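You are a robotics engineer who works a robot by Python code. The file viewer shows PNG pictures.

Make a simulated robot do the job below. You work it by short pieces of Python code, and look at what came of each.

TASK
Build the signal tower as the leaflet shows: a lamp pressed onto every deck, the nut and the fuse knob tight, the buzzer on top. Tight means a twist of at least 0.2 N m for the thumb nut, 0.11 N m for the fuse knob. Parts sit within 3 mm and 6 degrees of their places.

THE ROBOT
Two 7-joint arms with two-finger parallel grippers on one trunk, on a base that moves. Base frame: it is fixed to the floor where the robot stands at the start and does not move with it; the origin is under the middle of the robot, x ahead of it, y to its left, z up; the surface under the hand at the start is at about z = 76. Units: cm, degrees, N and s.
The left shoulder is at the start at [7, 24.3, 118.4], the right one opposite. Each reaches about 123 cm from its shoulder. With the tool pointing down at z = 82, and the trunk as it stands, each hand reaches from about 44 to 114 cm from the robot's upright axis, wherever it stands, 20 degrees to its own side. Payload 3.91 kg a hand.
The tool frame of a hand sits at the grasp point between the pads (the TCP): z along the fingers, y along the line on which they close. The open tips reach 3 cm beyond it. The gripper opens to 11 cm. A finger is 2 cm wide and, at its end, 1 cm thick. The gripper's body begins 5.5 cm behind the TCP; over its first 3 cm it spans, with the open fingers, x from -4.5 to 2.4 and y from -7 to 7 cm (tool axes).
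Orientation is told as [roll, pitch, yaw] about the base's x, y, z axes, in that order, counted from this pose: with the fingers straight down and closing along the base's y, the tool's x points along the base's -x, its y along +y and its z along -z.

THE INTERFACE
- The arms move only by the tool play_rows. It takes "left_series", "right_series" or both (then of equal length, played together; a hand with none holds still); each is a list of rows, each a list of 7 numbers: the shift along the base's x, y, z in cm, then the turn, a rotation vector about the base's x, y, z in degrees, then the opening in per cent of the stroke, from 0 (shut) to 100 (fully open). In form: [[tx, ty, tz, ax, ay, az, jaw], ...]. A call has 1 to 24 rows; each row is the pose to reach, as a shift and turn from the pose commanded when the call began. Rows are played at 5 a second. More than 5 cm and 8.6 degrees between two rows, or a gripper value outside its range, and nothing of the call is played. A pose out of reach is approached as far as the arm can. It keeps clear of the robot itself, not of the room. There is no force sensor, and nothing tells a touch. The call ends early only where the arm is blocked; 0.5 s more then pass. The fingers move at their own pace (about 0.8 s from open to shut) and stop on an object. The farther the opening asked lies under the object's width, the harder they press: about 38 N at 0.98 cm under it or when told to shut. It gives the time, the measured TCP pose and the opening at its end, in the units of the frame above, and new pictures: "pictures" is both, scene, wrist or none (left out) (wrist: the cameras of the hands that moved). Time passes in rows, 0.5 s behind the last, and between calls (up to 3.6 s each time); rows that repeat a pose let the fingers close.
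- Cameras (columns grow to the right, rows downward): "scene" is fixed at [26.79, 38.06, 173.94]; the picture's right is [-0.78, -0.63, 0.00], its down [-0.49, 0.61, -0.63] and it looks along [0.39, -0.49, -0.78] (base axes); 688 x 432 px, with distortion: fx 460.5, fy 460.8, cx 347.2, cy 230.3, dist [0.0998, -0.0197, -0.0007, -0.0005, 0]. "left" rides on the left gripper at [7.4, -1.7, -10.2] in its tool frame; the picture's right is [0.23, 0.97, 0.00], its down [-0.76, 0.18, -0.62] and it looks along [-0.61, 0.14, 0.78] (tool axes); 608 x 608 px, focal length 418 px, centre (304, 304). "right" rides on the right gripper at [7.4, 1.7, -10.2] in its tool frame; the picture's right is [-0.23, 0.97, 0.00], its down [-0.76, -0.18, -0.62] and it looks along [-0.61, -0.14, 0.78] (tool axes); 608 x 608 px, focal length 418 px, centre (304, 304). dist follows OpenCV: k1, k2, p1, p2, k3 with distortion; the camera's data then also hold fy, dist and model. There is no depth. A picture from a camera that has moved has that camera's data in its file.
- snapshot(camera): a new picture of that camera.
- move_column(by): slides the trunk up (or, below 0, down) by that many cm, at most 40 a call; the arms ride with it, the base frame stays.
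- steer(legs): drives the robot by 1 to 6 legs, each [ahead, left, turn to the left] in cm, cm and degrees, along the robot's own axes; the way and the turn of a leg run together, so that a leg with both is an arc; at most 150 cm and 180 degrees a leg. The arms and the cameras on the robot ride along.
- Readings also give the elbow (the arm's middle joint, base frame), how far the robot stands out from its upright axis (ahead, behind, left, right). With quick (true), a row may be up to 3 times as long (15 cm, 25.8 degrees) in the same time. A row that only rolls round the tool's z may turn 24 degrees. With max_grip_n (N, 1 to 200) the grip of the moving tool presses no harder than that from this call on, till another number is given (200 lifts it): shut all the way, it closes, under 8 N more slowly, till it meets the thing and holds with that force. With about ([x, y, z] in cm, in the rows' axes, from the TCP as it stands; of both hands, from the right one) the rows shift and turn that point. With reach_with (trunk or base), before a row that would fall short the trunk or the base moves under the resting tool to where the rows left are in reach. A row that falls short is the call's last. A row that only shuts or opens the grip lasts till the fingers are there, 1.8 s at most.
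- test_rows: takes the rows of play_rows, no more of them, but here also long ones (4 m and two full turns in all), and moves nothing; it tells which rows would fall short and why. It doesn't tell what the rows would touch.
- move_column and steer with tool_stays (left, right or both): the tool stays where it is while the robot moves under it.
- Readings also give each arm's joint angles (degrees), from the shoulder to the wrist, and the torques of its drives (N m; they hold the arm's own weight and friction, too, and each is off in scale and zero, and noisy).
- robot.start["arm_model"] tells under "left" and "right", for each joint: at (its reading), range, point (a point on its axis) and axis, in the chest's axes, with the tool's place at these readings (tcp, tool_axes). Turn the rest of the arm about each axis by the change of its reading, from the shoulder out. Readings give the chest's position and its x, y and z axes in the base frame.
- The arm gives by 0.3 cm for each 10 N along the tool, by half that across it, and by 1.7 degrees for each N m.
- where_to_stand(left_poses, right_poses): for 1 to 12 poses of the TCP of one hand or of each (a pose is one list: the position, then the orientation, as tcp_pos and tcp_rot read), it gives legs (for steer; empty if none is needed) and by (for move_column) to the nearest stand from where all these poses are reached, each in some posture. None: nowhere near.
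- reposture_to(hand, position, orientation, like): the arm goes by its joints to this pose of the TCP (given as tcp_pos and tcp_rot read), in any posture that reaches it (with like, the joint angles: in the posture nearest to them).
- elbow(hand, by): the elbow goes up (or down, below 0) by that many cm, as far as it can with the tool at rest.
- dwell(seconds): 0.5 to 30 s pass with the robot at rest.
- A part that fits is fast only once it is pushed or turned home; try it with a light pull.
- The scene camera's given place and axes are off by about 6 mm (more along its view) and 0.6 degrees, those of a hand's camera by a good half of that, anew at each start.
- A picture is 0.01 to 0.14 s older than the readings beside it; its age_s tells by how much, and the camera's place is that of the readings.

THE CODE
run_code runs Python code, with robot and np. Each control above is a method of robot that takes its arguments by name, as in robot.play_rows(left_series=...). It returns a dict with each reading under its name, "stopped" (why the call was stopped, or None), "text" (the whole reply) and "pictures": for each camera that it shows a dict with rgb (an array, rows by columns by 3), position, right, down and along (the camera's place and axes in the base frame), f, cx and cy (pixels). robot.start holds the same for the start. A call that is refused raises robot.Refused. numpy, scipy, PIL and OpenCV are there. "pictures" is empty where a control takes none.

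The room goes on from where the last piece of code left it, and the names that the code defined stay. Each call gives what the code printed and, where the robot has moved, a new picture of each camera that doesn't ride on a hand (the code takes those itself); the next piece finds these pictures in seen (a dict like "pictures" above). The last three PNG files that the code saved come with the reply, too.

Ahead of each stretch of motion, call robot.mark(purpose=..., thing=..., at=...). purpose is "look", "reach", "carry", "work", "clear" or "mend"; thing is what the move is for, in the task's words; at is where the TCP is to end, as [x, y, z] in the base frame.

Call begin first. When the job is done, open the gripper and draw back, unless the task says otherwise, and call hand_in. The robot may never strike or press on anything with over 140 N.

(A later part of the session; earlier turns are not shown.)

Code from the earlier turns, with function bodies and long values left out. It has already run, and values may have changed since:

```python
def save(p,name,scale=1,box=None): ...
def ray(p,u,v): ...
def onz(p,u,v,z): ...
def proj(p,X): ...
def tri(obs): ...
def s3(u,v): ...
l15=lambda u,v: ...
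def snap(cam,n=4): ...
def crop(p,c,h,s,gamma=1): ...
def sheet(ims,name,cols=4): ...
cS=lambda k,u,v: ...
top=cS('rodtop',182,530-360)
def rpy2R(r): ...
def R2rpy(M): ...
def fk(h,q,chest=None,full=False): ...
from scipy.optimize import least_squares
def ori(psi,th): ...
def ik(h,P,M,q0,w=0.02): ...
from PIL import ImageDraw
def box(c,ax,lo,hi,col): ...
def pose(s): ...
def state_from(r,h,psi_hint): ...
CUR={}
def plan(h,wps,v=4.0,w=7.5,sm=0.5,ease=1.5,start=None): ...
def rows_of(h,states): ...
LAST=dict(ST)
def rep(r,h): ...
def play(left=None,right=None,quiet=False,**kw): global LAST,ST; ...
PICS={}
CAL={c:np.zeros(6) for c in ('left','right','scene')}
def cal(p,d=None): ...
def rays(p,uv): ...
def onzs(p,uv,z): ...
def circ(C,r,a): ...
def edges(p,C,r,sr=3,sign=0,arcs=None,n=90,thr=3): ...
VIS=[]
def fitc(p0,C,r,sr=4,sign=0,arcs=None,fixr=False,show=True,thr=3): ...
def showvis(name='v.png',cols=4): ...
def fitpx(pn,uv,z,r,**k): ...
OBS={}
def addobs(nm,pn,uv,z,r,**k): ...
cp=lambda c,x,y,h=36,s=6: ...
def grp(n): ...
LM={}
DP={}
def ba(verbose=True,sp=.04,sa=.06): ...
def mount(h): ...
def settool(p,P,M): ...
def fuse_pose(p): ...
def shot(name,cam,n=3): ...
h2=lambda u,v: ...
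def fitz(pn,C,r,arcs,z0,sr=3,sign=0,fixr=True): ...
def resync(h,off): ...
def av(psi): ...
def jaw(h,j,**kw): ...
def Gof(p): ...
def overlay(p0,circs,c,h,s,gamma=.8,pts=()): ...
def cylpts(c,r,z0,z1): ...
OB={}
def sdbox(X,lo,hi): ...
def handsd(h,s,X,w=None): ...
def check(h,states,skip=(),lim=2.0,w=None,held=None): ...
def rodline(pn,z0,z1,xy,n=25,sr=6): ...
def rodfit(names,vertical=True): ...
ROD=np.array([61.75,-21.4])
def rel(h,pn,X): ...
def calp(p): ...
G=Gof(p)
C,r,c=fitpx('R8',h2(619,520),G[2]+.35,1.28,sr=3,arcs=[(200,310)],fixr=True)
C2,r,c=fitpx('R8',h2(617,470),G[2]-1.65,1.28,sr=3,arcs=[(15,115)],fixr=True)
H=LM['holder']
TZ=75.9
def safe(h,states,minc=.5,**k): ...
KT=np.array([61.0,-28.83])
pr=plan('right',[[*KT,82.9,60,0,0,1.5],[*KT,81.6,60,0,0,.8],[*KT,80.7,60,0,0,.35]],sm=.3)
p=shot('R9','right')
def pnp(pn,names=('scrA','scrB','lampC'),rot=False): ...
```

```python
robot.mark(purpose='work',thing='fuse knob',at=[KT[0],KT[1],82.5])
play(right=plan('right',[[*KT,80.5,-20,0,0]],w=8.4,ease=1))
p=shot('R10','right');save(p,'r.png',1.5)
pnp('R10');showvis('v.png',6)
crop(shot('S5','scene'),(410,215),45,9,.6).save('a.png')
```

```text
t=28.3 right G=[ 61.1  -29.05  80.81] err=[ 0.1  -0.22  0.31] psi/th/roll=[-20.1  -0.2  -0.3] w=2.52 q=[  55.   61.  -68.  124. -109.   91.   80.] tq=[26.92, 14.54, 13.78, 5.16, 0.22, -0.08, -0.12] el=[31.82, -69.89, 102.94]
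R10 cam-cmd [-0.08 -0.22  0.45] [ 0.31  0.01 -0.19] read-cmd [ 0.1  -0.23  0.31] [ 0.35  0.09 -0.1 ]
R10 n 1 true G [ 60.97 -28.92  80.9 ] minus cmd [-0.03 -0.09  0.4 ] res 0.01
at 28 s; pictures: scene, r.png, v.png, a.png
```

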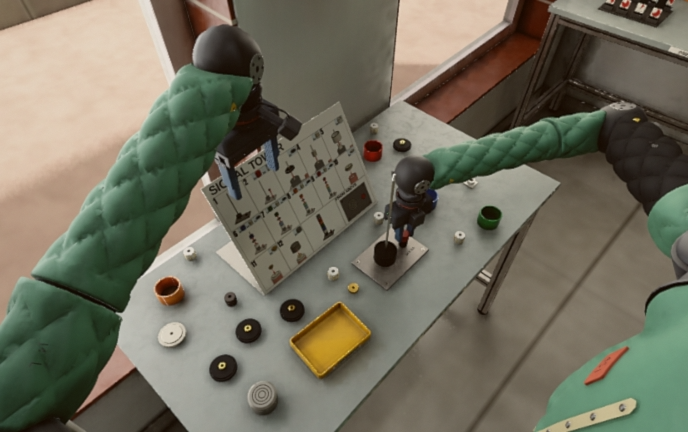

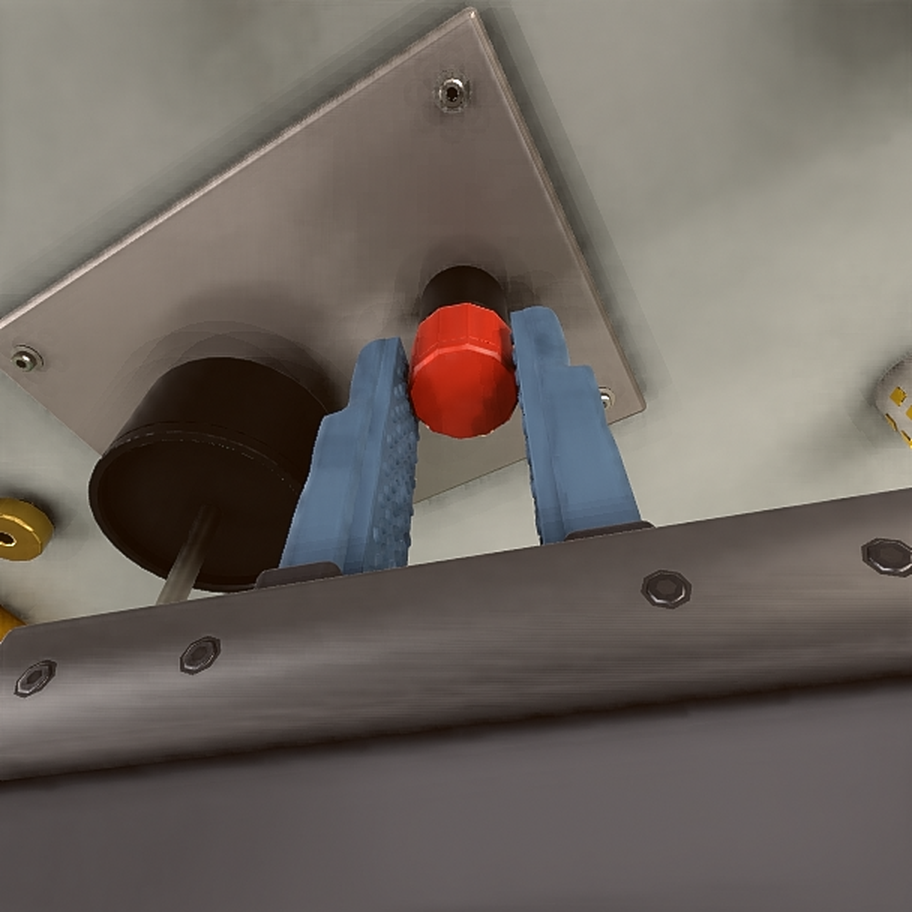

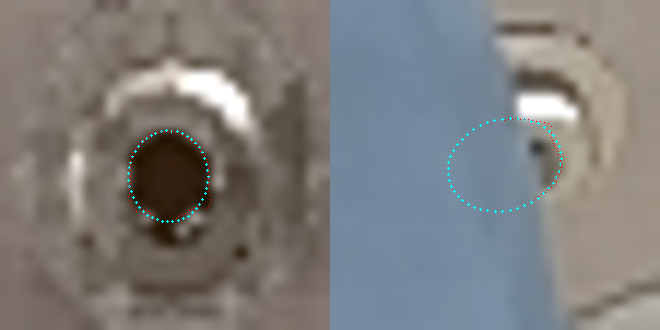

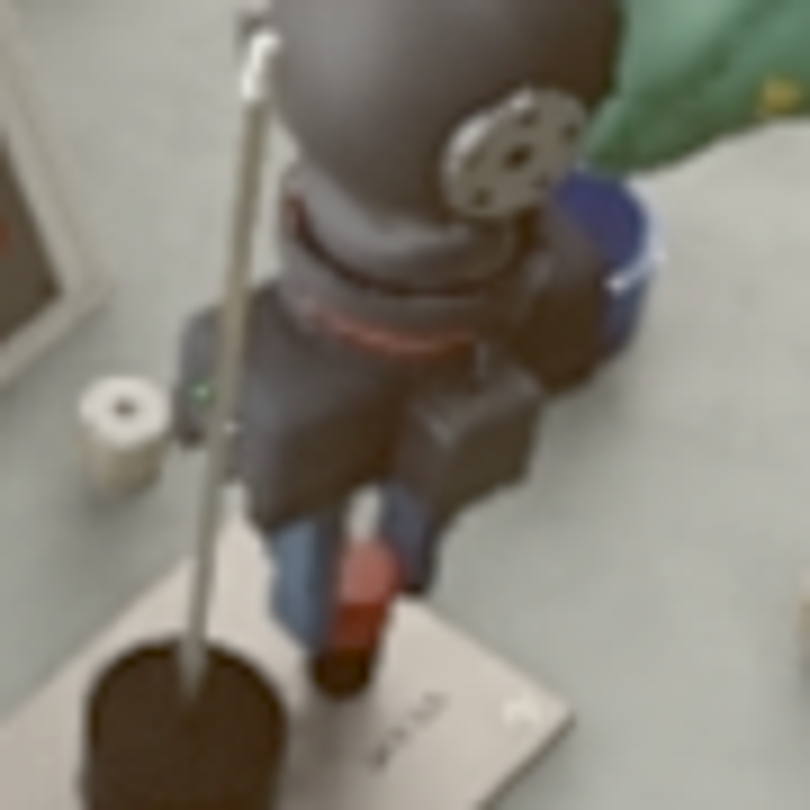

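```python
def handsd(h,s,X,w=None):
    P,M=pose(s);T=(X-P)@M;w=s[5]*.11 if w is None else w;t,Rm=mount(h);Ta=T.copy();Ta[:,1]=np.abs(Ta[:,1])
    cyl=np.hypot(np.maximum(np.hypot(T[:,0],T[:,1])-4.,0),np.maximum(np.abs(T[:,2]+15)-4,0))
    a0=np.array([3.5,t[1]*.5,-14]);a1=t-Rm[:,2]*1.5;u=np.clip((T-a0)@(a1-a0)/((a1-a0)@(a1-a0)),0,1)
    return dict(finger=np.minimum(sdbox(Ta,[-1,w/2,1],[1,w/2+1.1,3]),sdbox(Ta,[-1,w/2,-5.5],[1,w/2+1.8,1.2])),body=np.minimum(sdbox(T,[-2.6,-5.9,-11],[2.4,5.9,-5.5]),sdbox(T,[-4.7,-2.5,-11.5],[0,2.5,-6.5])),wrist=np.minimum(cyl,np.linalg.norm(T-[0,0,-19],axis=1)-5.3),
      cam=np.minimum(sdbox((T-t)@Rm,[-1.5,-1.5,-2.6],[1.5,1.5,0]),np.linalg.norm(T-a0-u[:,None]*(a1-a0),axis=1)-1.4))
def roll(h,psi,step=20,j=None,**kw):
    s=CUR[h];n=int(np.ceil(abs(psi-s[3])/step))+1;u=np.r_[np.arange(1,n)-.5,n-1]/(n-1)
    st=[np.r_[s[:3],s[3]+(psi-s[3])*t,s[4],s[5] if j is None else j] for t in u]
    return st
def knobgap(pn):
    p=PICS[pn];G=Gof(p);psi=p['cur'][3]-13;H=np.array([60.96,-28.88])
    C,_,_=fitc(p,[*H,76.5],1.1,sr=4,arcs=[(psi-50,psi+50)],fixr=True,show=False)
    z=fitz(pn,C,1.27,[(psi-45,psi+45)],G[2]-1.4,sr=4,sign=0)[0];VIS.clear();return z
print([knobgap(k) for k in('R9','R10')])
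pr=roll('right',-98,step=14);safe('right',pr,skip=('holder',),w=2.5)
play(right=pr)
p=shot('R11','right');save(p,'r.png',1.5);print(knobgap('R11'))
pnp('R11');VIS.clear()
```

```text
[np.float64(79.288), np.float64(79.274)]
clearance right 7 rows {('tower', 'finger'): (1.29, 0), ('rod', 'body'): (0.73, 1), ('rod', 'wrist'): (1.89, 6)}
t=30.1 right G=[ 61.06 -29.07  80.79] err=[ 0.06 -0.24  0.29] psi/th/roll=[-98.1   0.1   0. ] w=2.52 q=[  50.   60.  -62.  124. -111.   94.  156.] tq=[28.67, 14.27, 15.33, 5.58, -0.2, -0.93, -0.22] el=[31.06, -69.26, 99.88]
R11 cam-cmd [-0.08 -0.07  0.3 ] [-0.13  0.08 -0.04] read-cmd [ 0.06 -0.24  0.29] [-0.1   0.01 -0.1 ]
79.253
R11 n 3 true G [ 60.96 -28.94  80.76] minus cmd [-0.04 -0.11  0.26] res 0.37
at 30 s; pictures: scene, r.png
```

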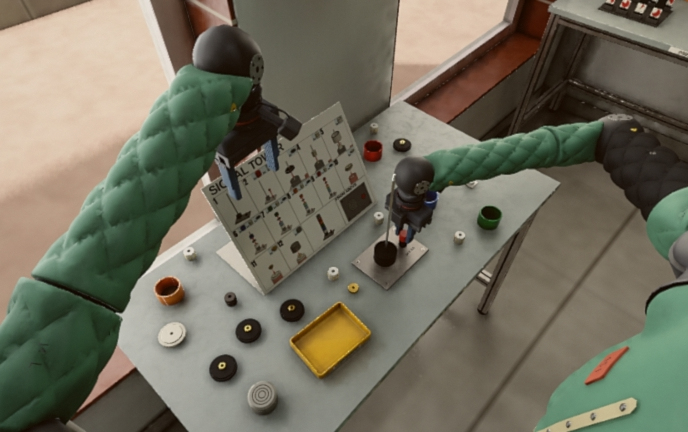

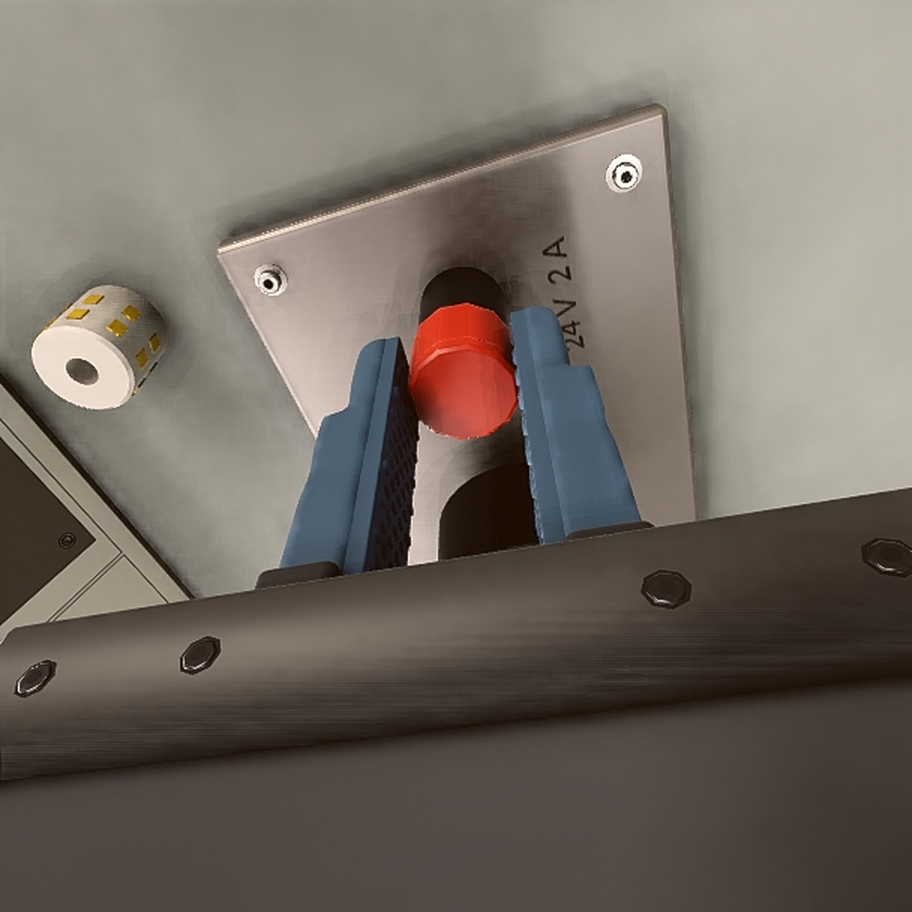

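```python
def stroke(h,p0,p1,jo,step=20,back=23,push=0.,**kw):
    s=CUR[h].copy();keep=CUR[h].copy();st=[]
    s[5]=jo;st.append(s.copy())
    if push: s[2]+=push;st.append(s.copy())
    CUR[h]=s.copy();st+=roll(h,p0,back);s=st[-1].copy();s[5]=0;st.append(s.copy())
    if push: s[2]-=push;st.append(s.copy())
    CUR[h]=s.copy();st+=roll(h,p1,step);CUR[h]=keep
    return st
pr=stroke('right',70,-98,33,push=.15);safe('right',pr,skip=('holder',),w=3.7)
play(right=pr)
p=shot('R12','right');crop(p,(304,240),100,4).save('r.png');print(knobgap('R12'))
pnp('R12');VIS.clear()
```

```text
clearance right 23 rows {('rod', 'wrist'): (1.88, 11), ('rod', 'body'): (0.75, 5), ('tower', 'finger'): (0.71, 5), ('rod', 'cam'): (1.61, 10)}
t=36.9 right G=[ 61.07 -29.08  80.68] err=[ 0.07 -0.25  0.18] psi/th/roll=[-98.1  -0.    0.3] w=2.54 q=[  49.   60.  -62.  124. -111.   94.  156.] tq=[30.37, 15.99, 15.5, 4.21, -0.63, -0.98, -0.14] el=[30.87, -69.41, 100.11]
R12 cam-cmd [-0.13  0.04  0.26] [ 0.06  0.25 -0.04] read-cmd [ 0.08 -0.25  0.18] [ 0.04  0.3  -0.1 ]
79.205
R12 n 3 true G [ 60.96 -28.97  80.66] minus cmd [-0.04 -0.14  0.16] res 0.12
at 37 s; pictures: scene, r.png
```

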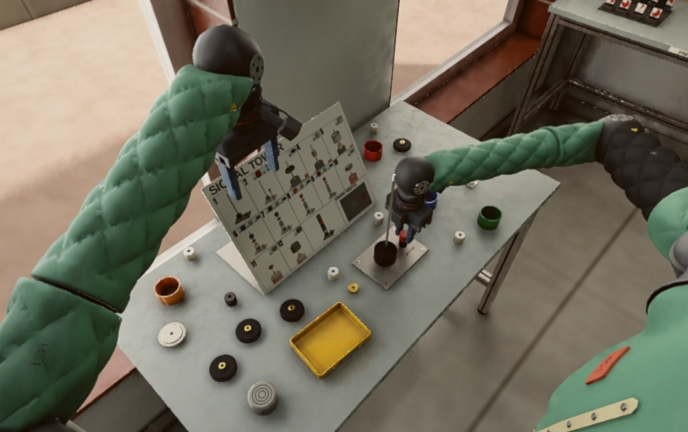

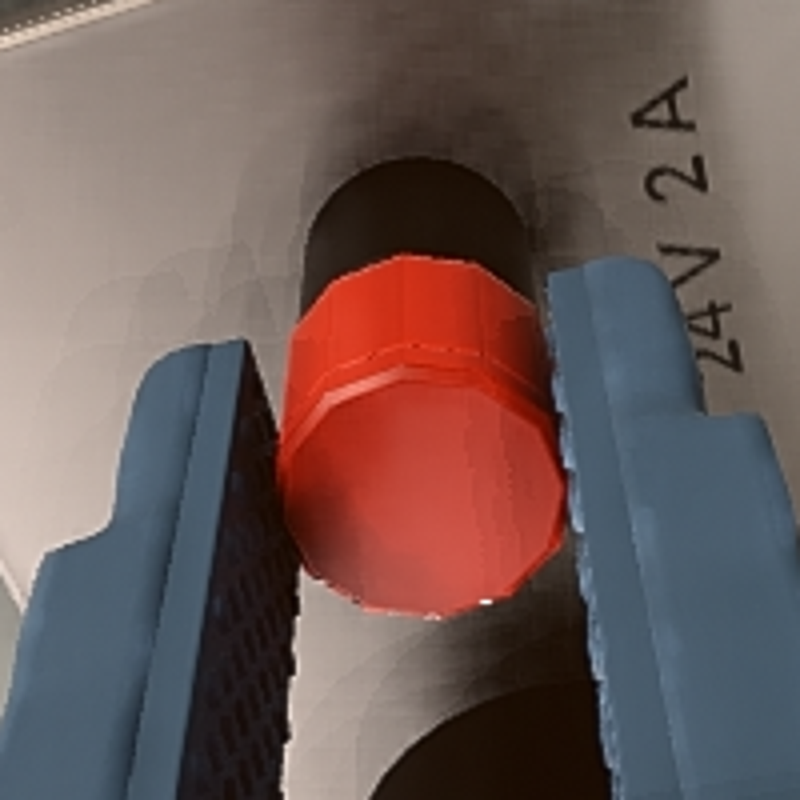

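```python
def tq7(h,n=1): return LAST[h+'_joint torques'][6]
def knob_stroke(name,push=.1,dz=0):
    pr=stroke('right',70,-98,33,push=push)
    if dz:
        pass
    play(right=pr);p=shot(name,'right');z=knobgap(name);print('knob z',z,'tq7',tq7('right'));return crop(p,(304,240),80,4)
ims=[knob_stroke('R13')]
sheet(ims,'r.png',1)
```

```text
t=43.6 right G=[ 61.06 -29.13  80.42] err=[ 0.06 -0.3  -0.08] psi/th/roll=[-98.4   0.2  -0.1] w=2.53 q=[  49.   60.  -62.  124. -111.   94.  157.] tq=[29.41, 13.38, 18.38, 6.4, 0.13, -0.74, -0.06] el=[30.96, -69.26, 100.5]
R13 cam-cmd [-0.13 -0.11  0.12] [-0.16  0.05 -0.45] read-cmd [ 0.06 -0.29 -0.08] [-0.21 -0.07 -0.4 ]
knob z 79.14 tq7 -0.06
at 44 s; pictures: scene, r.png
```

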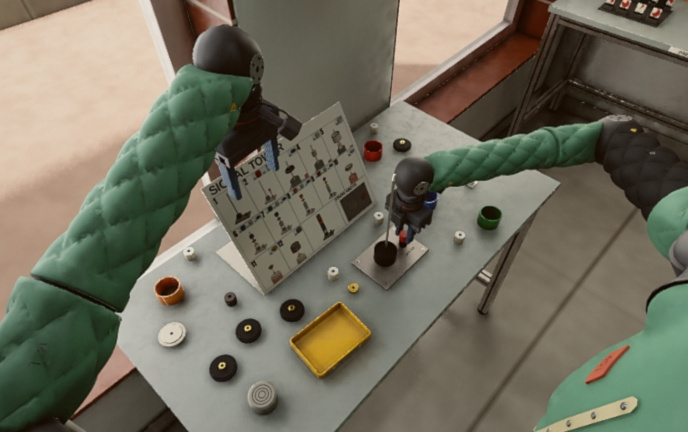

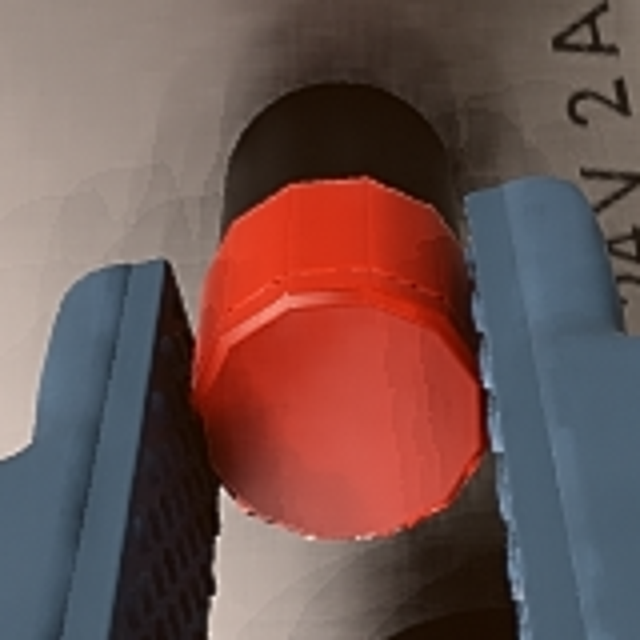

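```python
def phase(pn,n=12,r=1.28,dz=0.45,span=70):
    p=cal(PICS[pn]);G=Gof(PICS[pn]);psi=PICS[pn]['cur'][3];best=None
    C=np.array([G[0],G[1],G[2]+dz]);a0=psi-13+180
    E=edges(p,C,r,5,0,[(a0-span,a0+span)],n=360);W=onzs(p,E,C[2])[:,:2]-C[:2];an=np.arctan2(W[:,1],W[:,0])-np.radians(psi);rr=np.linalg.norm(W,axis=1)
    A=np.stack([np.ones_like(an),np.cos(an),np.sin(an),np.cos(2*an),np.sin(2*an),np.cos(n*an),np.sin(n*an)],1);c=least_squares(lambda c:(A@c-rr)/.01,np.r_[r,np.zeros(6)],loss='soft_l1').x
    return round(np.degrees(np.arctan2(c[6],c[5]))/n%(360/n),1),round(np.hypot(*c[5:]),3)
print([phase(k) for k in('R8','R9','R10','R11','R12','R13')])
```

```text
[(np.float64(11.4), np.float64(0.016)), (np.float64(10.8), np.float64(0.011)), (np.float64(13.4), np.float64(0.013)), (np.float64(14.9), np.float64(0.019)), (np.float64(24.6), np.float64(0.022)), (np.float64(23.8), np.float64(0.007))]
at 44 s; pictures: none, as the robot has not moved
```

```python
def phase(pn,zb,n=12,r=1.27,span=50):
    p=cal(PICS[pn]);G=Gof(PICS[pn]);psi=PICS[pn]['cur'][3]
    C=np.array([G[0],G[1],zb]);a0=psi-13
    E=edges(p,C,r,4,0,[(a0-span,a0+span)],n=360);W=onzs(p,E,C[2])[:,:2]-C[:2];an=np.arctan2(W[:,1],W[:,0])-np.radians(psi);rr=np.linalg.norm(W,axis=1)
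    A=np.stack([np.ones_like(an),np.cos(an),np.sin(an),np.cos(n*an),np.sin(n*an)],1);c=least_squares(lambda c:(A@c-rr)/.01,np.r_[r,np.zeros(4)],loss='soft_l1').x
    return float(round(np.degrees(np.arctan2(c[4],c[3]))/n%(360/n),1)),float(round(np.hypot(*c[3:]),3))
print([phase(k,knobgap(k)) for k in('R9','R10','R11','R12','R13')])
ph=phase('R13',79.14)[0];zk=79.14;ims=[]
for i in range(14,17):
    ims.append(knob_stroke(f'R{i}',push=0));z=knobgap(f'R{i}');p2=phase(f'R{i}',z);dph=(p2[0]-ph-12+15)%30-15;print('phase',p2,'slip?',dph)
    stop=tq7('right')>.03 or abs(dph)>5 or zk-z<.02;ph=p2[0];zk=z
    if stop: break
sheet(ims,'r.png',3)
```

```text
[(12.3, 0.017), (12.9, 0.017), (13.0, 0.02), (23.1, 0.014), (5.5, 0.016)]
t=49.8 right G=[ 61.07 -29.08  80.39] err=[ 0.07 -0.25 -0.11] psi/th/roll=[-98.   -0.2   0. ] w=2.52 q=[  50.   60.  -62.  124. -111.   93.  156.] tq=[32.27, 15.73, 18.65, 5.16, -0.55, -0.98, -0.26] el=[31.12, -69.3, 100.45]
R14 cam-cmd [-0.17 -0.08  0.06] [ 0.27 -0.03 -0.01] read-cmd [ 0.07 -0.26 -0.11] [ 0.2  -0.03 -0.  ]
knob z 79.089 tq7 -0.26
phase (17.9, 0.017) slip? 0.3999999999999986
t=56.0 right G=[ 61.06 -29.13  80.4 ] err=[ 0.06 -0.3  -0.1 ] psi/th/roll=[-98.3   0.3   0. ] w=2.56 q=[  50.   60.  -62.  124. -111.   94.  157.] tq=[30.94, 13.11, 17.19, 7.2, 0.09, -1.07, -0.05] el=[31.02, -69.36, 100.24]
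R15 cam-cmd [-0.15 -0.1   0.05] [-0.25  0.04 -0.27] read-cmd [ 0.06 -0.29 -0.1 ] [-0.3   0.04 -0.3 ]
knob z 79.045 tq7 -0.05
phase (0.6, 0.017) slip? 0.7000000000000028
t=62.3 right G=[ 61.06 -29.11  80.39] err=[ 0.06 -0.28 -0.11] psi/th/roll=[-98.2  -0.1   0. ] w=2.51 q=[  49.   60.  -62.  124. -111.   93.  156.] tq=[32.85, 14.99, 18.78, 5.06, -0.48, -0.92, -0.13] el=[31.15, -69.5, 100.03]
R16 cam-cmd [-0.19 -0.16  0.14] [ 0.1  -0.03 -0.1 ] read-cmd [ 0.06 -0.28 -0.11] [ 0.1  -0.01 -0.2 ]
knob z 79.004 tq7 -0.13
phase (12.6, 0.017) slip? 0.0
at 62 s; pictures: scene, r.png
```

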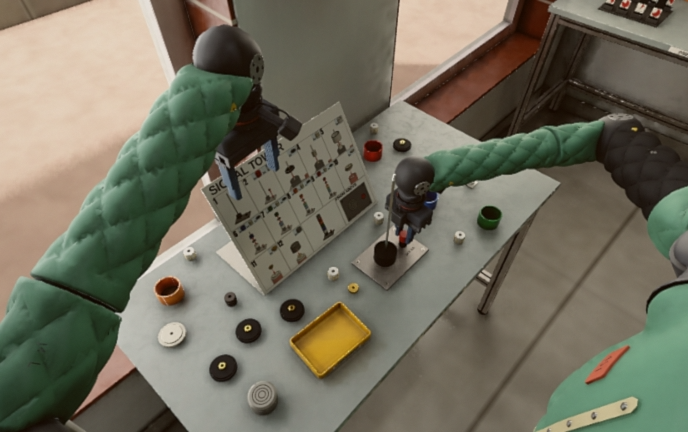

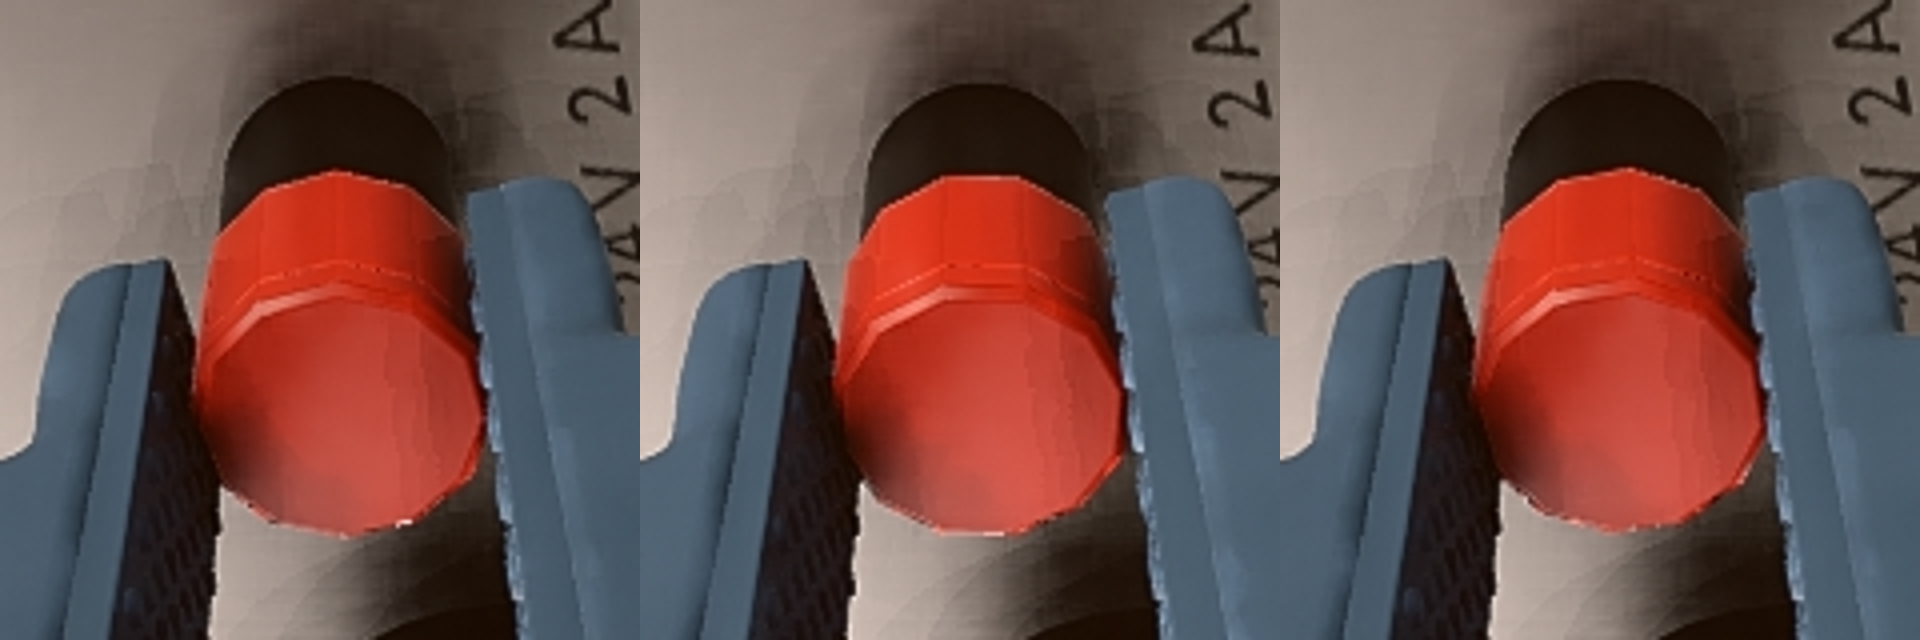

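```python
ims=[]
for i in range(17,22):
    ims.append(knob_stroke(f'R{i}',push=0));z=knobgap(f'R{i}');p2=phase(f'R{i}',z);dph=(p2[0]-ph-12+15)%30-15;print('phase',p2,'slip?',dph)
    stop=tq7('right')>.03 or abs(dph)>3 or zk-z<.02;ph=p2[0];zk=z
    if stop: break
sheet(ims,'r.png',3)
```

```text
t=68.6 right G=[ 60.97 -28.98  80.46] err=[-0.03 -0.15 -0.04] psi/th/roll=[-97.9  -0.1   0.2] w=2.53 q=[  49.   60.  -62.  124. -111.   94.  156.] tq=[29.72, 16.96, 16.51, 5.34, -0.22, -0.03, 0.12] el=[30.9, -69.48, 100.29]
R17 cam-cmd [-0.25 -0.01  0.16] [0.29 0.15 0.17] read-cmd [-0.02 -0.15 -0.04] [0.13 0.18 0.1 ]
knob z 78.979 tq7 0.12
phase (20.1, 0.016) slip? -4.499999999999998
at 69 s; pictures: scene, r.png
```

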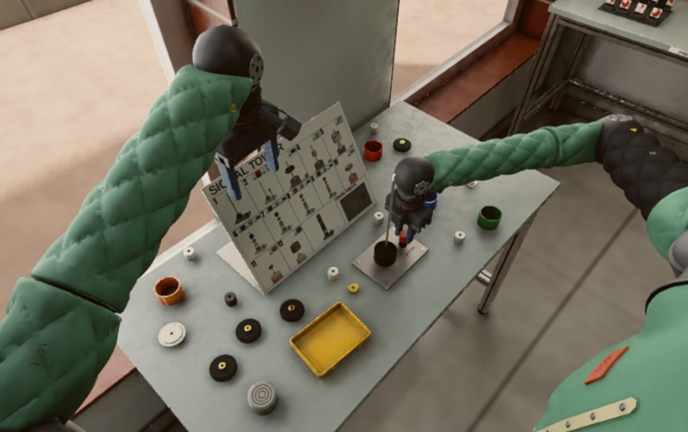

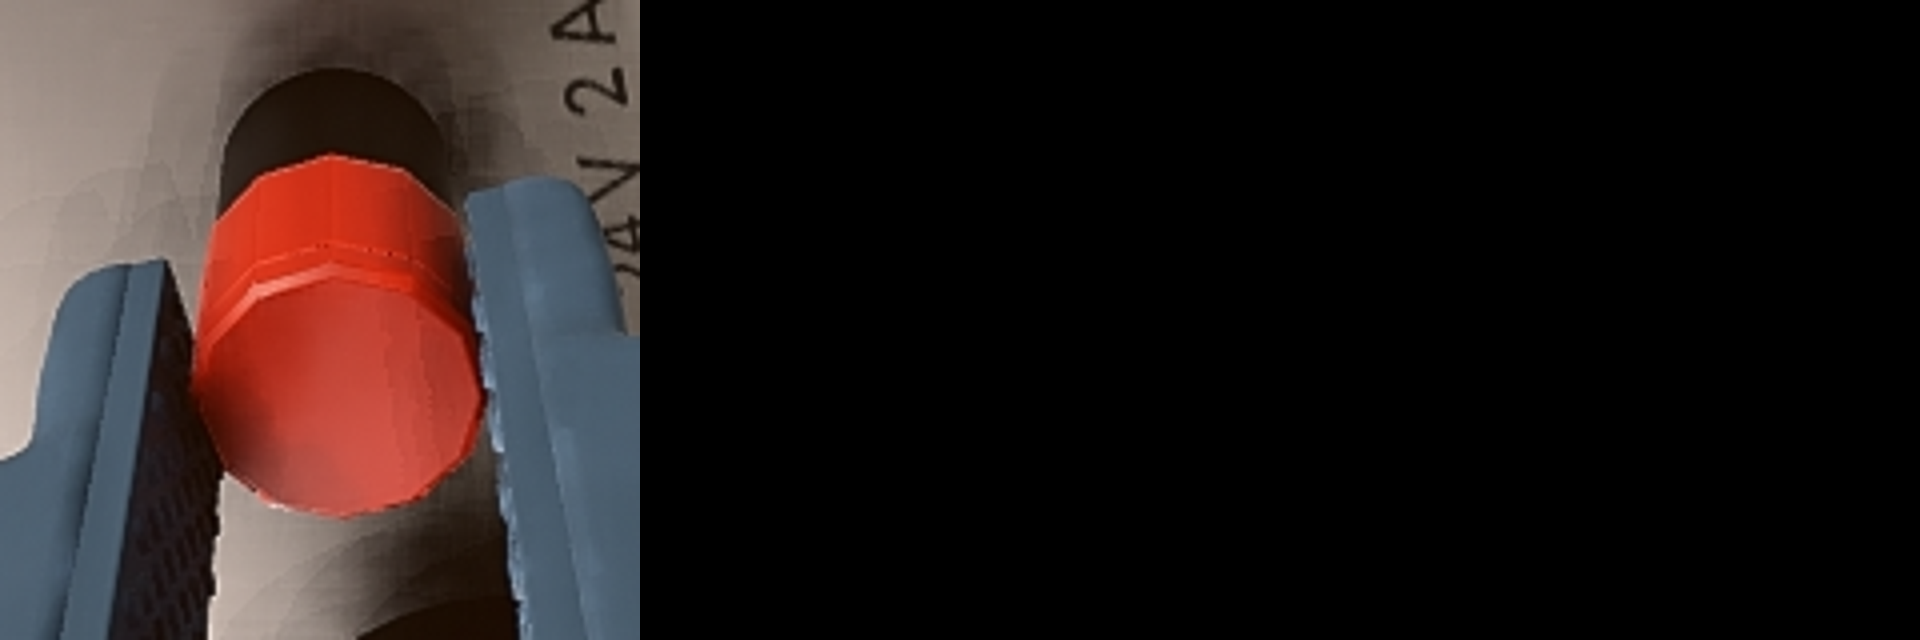

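```python
play(right=roll('right',-107,step=5))
p=shot('R18','right');z=knobgap('R18');print(z,phase('R18',z),'before',ph,'tq7',tq7('right'))
crop(p,(304,240),80,4).save('r.png')
```

```text
t=69.4 right G=[ 60.95 -29.    80.61] err=[-0.05 -0.17  0.11] psi/th/roll=[-106.6    0.2    0.2] w=2.55 q=[  49.   60.  -62.  124. -111.   94.  165.] tq=[30.57, 16.49, 17.53, 4.41, -0.6, -0.8, -0.18] el=[30.63, -69.25, 100.21]
R18 cam-cmd [-0.05 -0.12  0.21] [-0.12  0.21  0.45] read-cmd [-0.04 -0.17  0.11] [-0.13  0.25  0.4 ]
78.996 (29.7, 0.016) before 20.1 tq7 -0.18
at 69 s; pictures: scene, r.png
```

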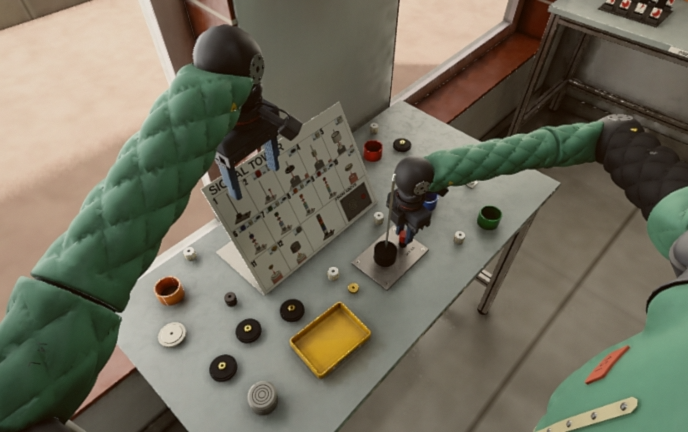

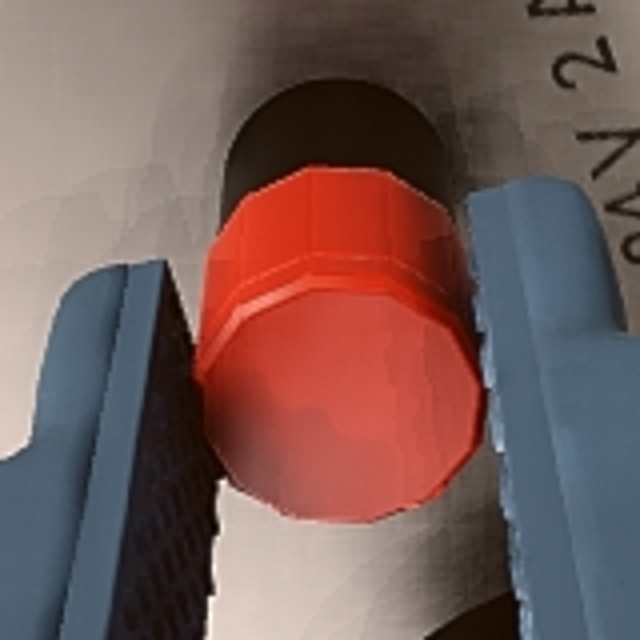

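```python
pr=stroke('right',-62,-84,33,step=8)
play(right=pr,max_grip_n=22)
p=shot('R19','right');z=knobgap('R19');print(z,phase('R19',z),'expected if fixed',(29.7+(-84+107)*-1)%30,'tq7',tq7('right'))
crop(p,(304,240),80,4).save('r.png')
```

```text
t=72.8 right G=[ 60.98 -29.02  80.58] err=[-0.02 -0.19  0.08] psi/th/roll=[-83.5   0.1   0. ] w=2.52 q=[  51.   60.  -64.  124. -110.   93.  142.] tq=[32.94, 13.6, 18.37, 5.19, -0.56, -0.82, 0.07] el=[31.02, -69.31, 100.75]
R19 cam-cmd [-0.26 -0.11  0.13] [-0.14 -0.02  0.75] read-cmd [-0.02 -0.19  0.08] [-0.1  -0.01  0.5 ]
78.991 (6.2, 0.015) expected if fixed 6.699999999999999 tq7 0.07
at 73 s; pictures: scene, r.png
```

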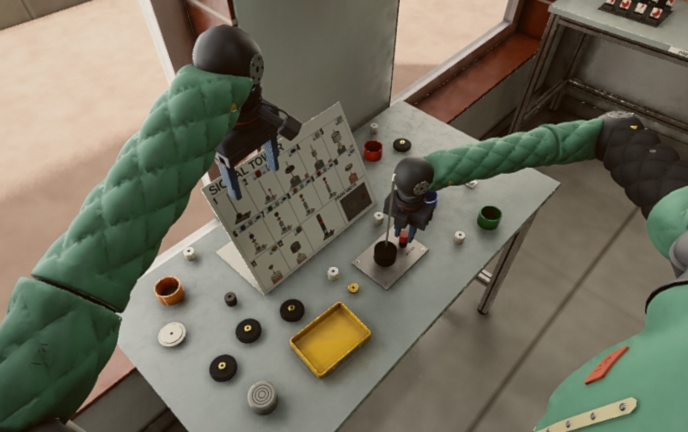

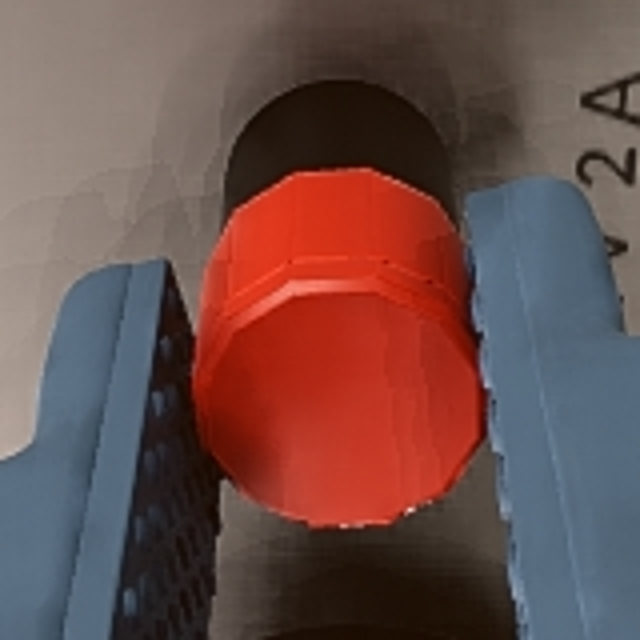

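```python
D4=LM['deck4'];p=PICS['R2']
c2=lambda x,y:cp((550,45),x-720,y,60,6)
def rz(pn,C,pix,zs):
    return [(z,np.round(np.linalg.norm(onzs(calp(PICS[pn]),pix,z)[:,:2]-C[:2],axis=1),2).tolist()) for z in zs]
for nm,pix,zs in (('flange bottom',[c2(793,310),c2(850,480),c2(1000,585),c2(1150,613),c2(1300,585)],(75.9,76.1,76.3)),('flange top',[c2(820,230),c2(900,452),c2(1040,537),c2(1190,558),c2(1380,508)],(76.6,76.8,77.0)),('spigot top',[c2(890,200),c2(940,370),c2(1080,465),c2(1200,485),c2(1380,430)],(77.0,77.2,77.4)),('hub bottom',[c2(1118,205),c2(1150,262),c2(1210,280),c2(1285,245)],(77.0,77.2,77.4))):
    print(nm);[print('  ',x) for x in rz('R2',D4,pix,zs)]
# foot from two hand views
addobs('foot','R10',l15(225,507),81.5,2.9,sr=6,arcs=[(60,170)])
addobs('foot','R4',h2(510,112),81.5,2.9,sr=6,arcs=[(90,200),(-10,50)])
print(fitpx('R8',proj(cal(PICS['R8']),[*ROD,81.5])[0],81.5,2.9,sr=14,arcs=[(-140,-40)],fixr=True))
showvis()
sheet([overlay(PICS[k],[([*ROD,81.5],2.9),([*ROD,76.5],2.9),([*ROD,81.0],.3)],proj(cal(PICS[k]),[*ROD,80.5])[0],100,4,.45) for k in('R4','R10')],'a.png',2)
```

```text
flange bottom
   (75.9, [2.82, 2.65, 2.58, 2.67, 2.8])
   (76.1, [2.86, 2.77, 2.73, 2.79, 2.87])
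   (76.3, [2.91, 2.89, 2.87, 2.91, 2.95])
flange top
   (76.6, [2.83, 2.62, 2.58, 2.63, 2.78])
   (76.8, [2.87, 2.76, 2.73, 2.76, 2.84])
   (77.0, [2.91, 2.89, 2.88, 2.89, 2.9])
spigot top
   (77.0, [2.39, 2.23, 2.19, 2.26, 2.34])
   (77.2, [2.42, 2.36, 2.35, 2.39, 2.39])
   (77.4, [2.47, 2.5, 2.51, 2.53, 2.46])
hub bottom
   (77.0, [0.62, 0.41, 0.48, 0.74])
   (77.2, [0.64, 0.57, 0.61, 0.71])
   (77.4, [0.72, 0.74, 0.76, 0.73])
few edges
Traceback (most recent call last):
  File "code7", line 55, in addobs
    C,r,c=fitpx(pn,uv,z,r,**k);OBS[(nm,pn)]=c;print(nm,pn,C,round(r,3),c)
          ~~~~~^^^^^^^^^^^^^^^
  File "code7", line 52, in fitpx
    p=PICS[pn];return fitc(p,onz(cal(p),*uv,z),r,**k)
                      ~~~~^^^^^^^^^^^^^^^^^^^^^^^^^^^
  File "code7", line 44, in fitc
    hh=int(max(14,r/px*1.5));k=330/(2*hh);im=crop(p,c,hh,k,.75);d=ImageDraw.Draw(im);o=np.round(c)-hh-.5
                                             ~~~~^^^^^^^^^^^^^^
  File "code3", line 10, in crop
    return Image.fromarray(a).crop((u-h,v-h,u+h,v+h)).resize((int(2*h*s),int(2*h*s)),Image.BICUBIC)
           ~~~~~~~~~~~~~~~~~~~~~~~^^^^^^^^^^^^^^^^^^^
PIL.Image.DecompressionBombError: Image size (74809908196 pixels) exceeds limit of 178956970 pixels, could be decompression bomb DOS attack.
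at 73 s; pictures: none, as the robot has not moved
```

```python
VIS.clear()
_fitc=fitc
def fitc(p0,C,r,sr=4,sign=0,arcs=None,fixr=False,show=True,thr=3):
    p=cal(p0);C=np.array(C,float);px=np.linalg.norm(C-p['position'])/p['f'];rn=r;Cn=C.copy();E=np.zeros((0,2))
    for s in (sr,min(sr,2.5),min(sr,1.75)):
        E=edges(p,C,r,s,sign,arcs,thr=thr)
        if len(E)<6: print('few edges');break
        W=onzs(p,E,C[2])[:,:2]
        f=lambda x:np.r_[(np.linalg.norm(W-x[:2],axis=1)-(rn if fixr else x[2]))/px,(x[2]-rn)/rn,(x[:2]-Cn[:2])/(10*sr*px)]
        so=least_squares(f,[C[0],C[1],r],loss='cauchy',f_scale=.5);C[:2]=so.x[:2];r=rn if fixr else float(np.clip(so.x[2],.5*rn,1.6*rn))
    c=proj(p,C)[0]
    if show:
        hh=int(min(200,max(14,r/px*1.5)));k=330/(2*hh);im=crop(p,c,hh,k,.7);d=ImageDraw.Draw(im);o=np.round(c)-hh-.5
        for e in proj(p,circ(C,r,np.linspace(0,6.283,48))): x,y=(e-o)*k;d.ellipse([x-1,y-1,x+1,y+1],fill='cyan')
        for e in E: x,y=(e-o)*k;d.point([x,y],fill='red')
        VIS.append(im)
    return C,r,c
OBS.pop(('foot','R10'),None);OBS.pop(('foot','R4'),None)
c4=lambda x,y:cp((260,75),x-800,y,80,5)
P4=[c4(870,330),c4(900,215),c4(980,105),c4(1340,45),c4(1420,125),c4(1468,235)]
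P8=[h2(147,0),h2(230,75),h2(335,107),h2(420,85),h2(480,35)]
P10=[l15(89,497),l15(97,530),l15(125,560),l15(160,578),l15(230,591),l15(95,470)]
def f(x): return np.concatenate([np.linalg.norm(onzs(calp(PICS[k]),pp,x[2])[:,:2]-x[:2],axis=1)-x[3] for k,pp in (('R4',P4),('R8',P8),('R10',P10))])
s=least_squares(f,[*ROD,81.5,2.9]);print(s.x,s.fun);FOOT=s.x
sheet([overlay(PICS[k],[(FOOT[:3],FOOT[3]),([*FOOT[:2],76.5],FOOT[3]),([*FOOT[:2],FOOT[2]-.4],.3)],proj(cal(PICS[k]),[*ROD,80.5])[0],100,4,.45) for k in('R4','R10')],'a.png',2)
Sc=cal(PICS['S0']);print([onz(Sc,*top,z) for z in (106,107,108)])
```

```text
[ 61.55 -21.48  81.86   2.84] [ 0.02 -0.01 -0.01 -0.02 -0.07  0.   -0.    0.02  0.   -0.01  0.05 -0.02  0.07  0.09 -0.   -0.1  -0.01]
[array([ 62.41, -22.85, 106.  ]), array([ 61.89, -21.95, 107.  ]), array([ 61.36, -21.05, 108.  ])]
at 73 s; pictures: a.png
```

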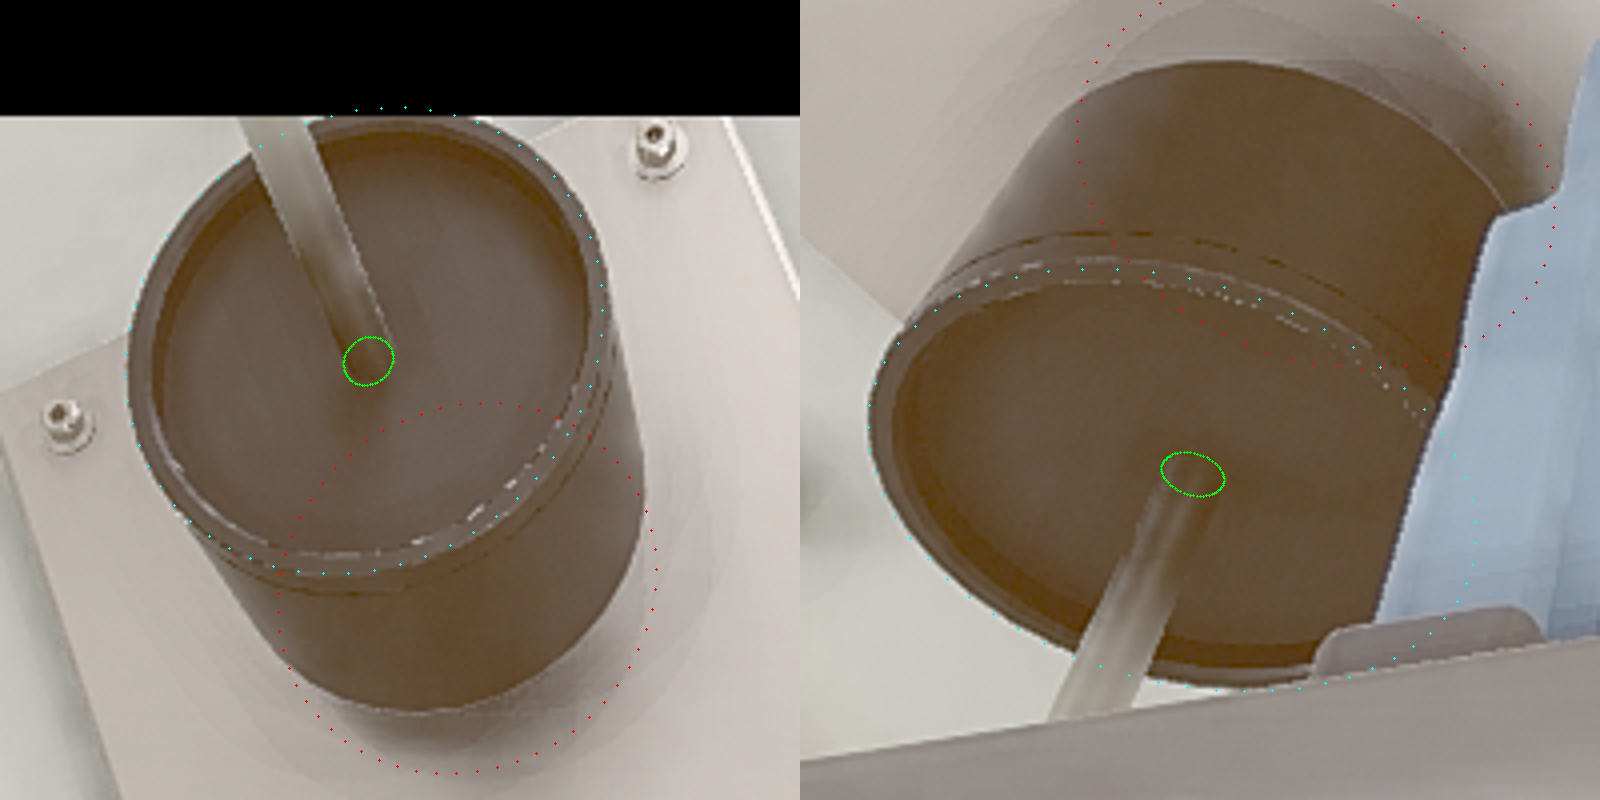

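```python
ROD=np.array([61.58,-21.48]);RTOP=107.5;OB['tower']=cylpts(ROD,2.9,TZ,81.85);OB['rod']=cylpts(ROD,.3,80,RTOP);OB['holder']=cylpts([60.96,-28.9],1.3,TZ,81.0)
robot.mark(purpose='clear',thing='fuse knob',at=[KT[0],KT[1],85.5])
jaw('right',36,quiet=True)
resync('left',[-.06,.15,.12])
g=CUR['right'];LD=LM['lampD'];D1=LM['deck1']
pr=plan('right',[[g[0],g[1]-.2,83.5,-78,0,38,2.5],[56,-36,87,-30,0,40],[*(LD-1.2*av(55))[:2],84.0,55,45,40]],w=8)
pl=plan('left',[[68,5,101,-125,22,72],[*(D1-1.0*av(-70))[:2],84.5,-70,45,72]],w=6)
safe('right',pr);safe('left',pl)
print(robot.test_rows(left_series=rows_of('left',pl))['text'],robot.test_rows(right_series=rows_of('right',pr))['text'])
robot.mark(purpose='reach',thing='deck',at=list(pose([*D1[:2],77.6,-70,45])[0]))
play(left=pl,right=pr)
save(shot('L2','left'),'l.png',1.5);save(shot('R20','right'),'r.png',1.5)
```

```text
clearance right 21 rows {('holder', 'finger'): (0.66, 0), ('rod', 'wrist'): (1.81, 0)}
clearance left 22 rows {}
every row is in reach every row is in reach
t=78.4 left G=[70.18  4.46 84.55] err=[ 0.07 -0.03  0.05] psi/th/roll=[-69.79  44.7   -0.21] w=7.87 q=[  72.   50.  -90.  117. -105.   39.   -2.] tq=[40.49, 5.03, 16.35, 7.15, 0.35, -0.47, 0.0] el=[42.68, 63.28, 106.55]
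t=78.4 right G=[ 49.74 -40.5   83.97] err=[ 0.04 -0.01 -0.03] psi/th/roll=[55.05 44.8  -0.35] w=4.35 q=[ 39.  99. -70. 134. -78.  22. -38.] tq=[10.18, 30.21, 14.77, 3.78, 0.08, -0.48, -0.11] el=[4.66, -78.39, 123.03]
L2 cam-cmd [0.09 0.05 0.17] [ 0.28 -0.07  0.07] read-cmd [ 0.06 -0.04  0.06] [ 0.35 -0.1   0.21]
R20 cam-cmd [ 0.07 -0.02  0.05] [-0.01  0.28 -0.  ] read-cmd [ 0.05 -0.01 -0.02] [0.04 0.4  0.05]
at 78 s; pictures: scene, l.png, r.png
```

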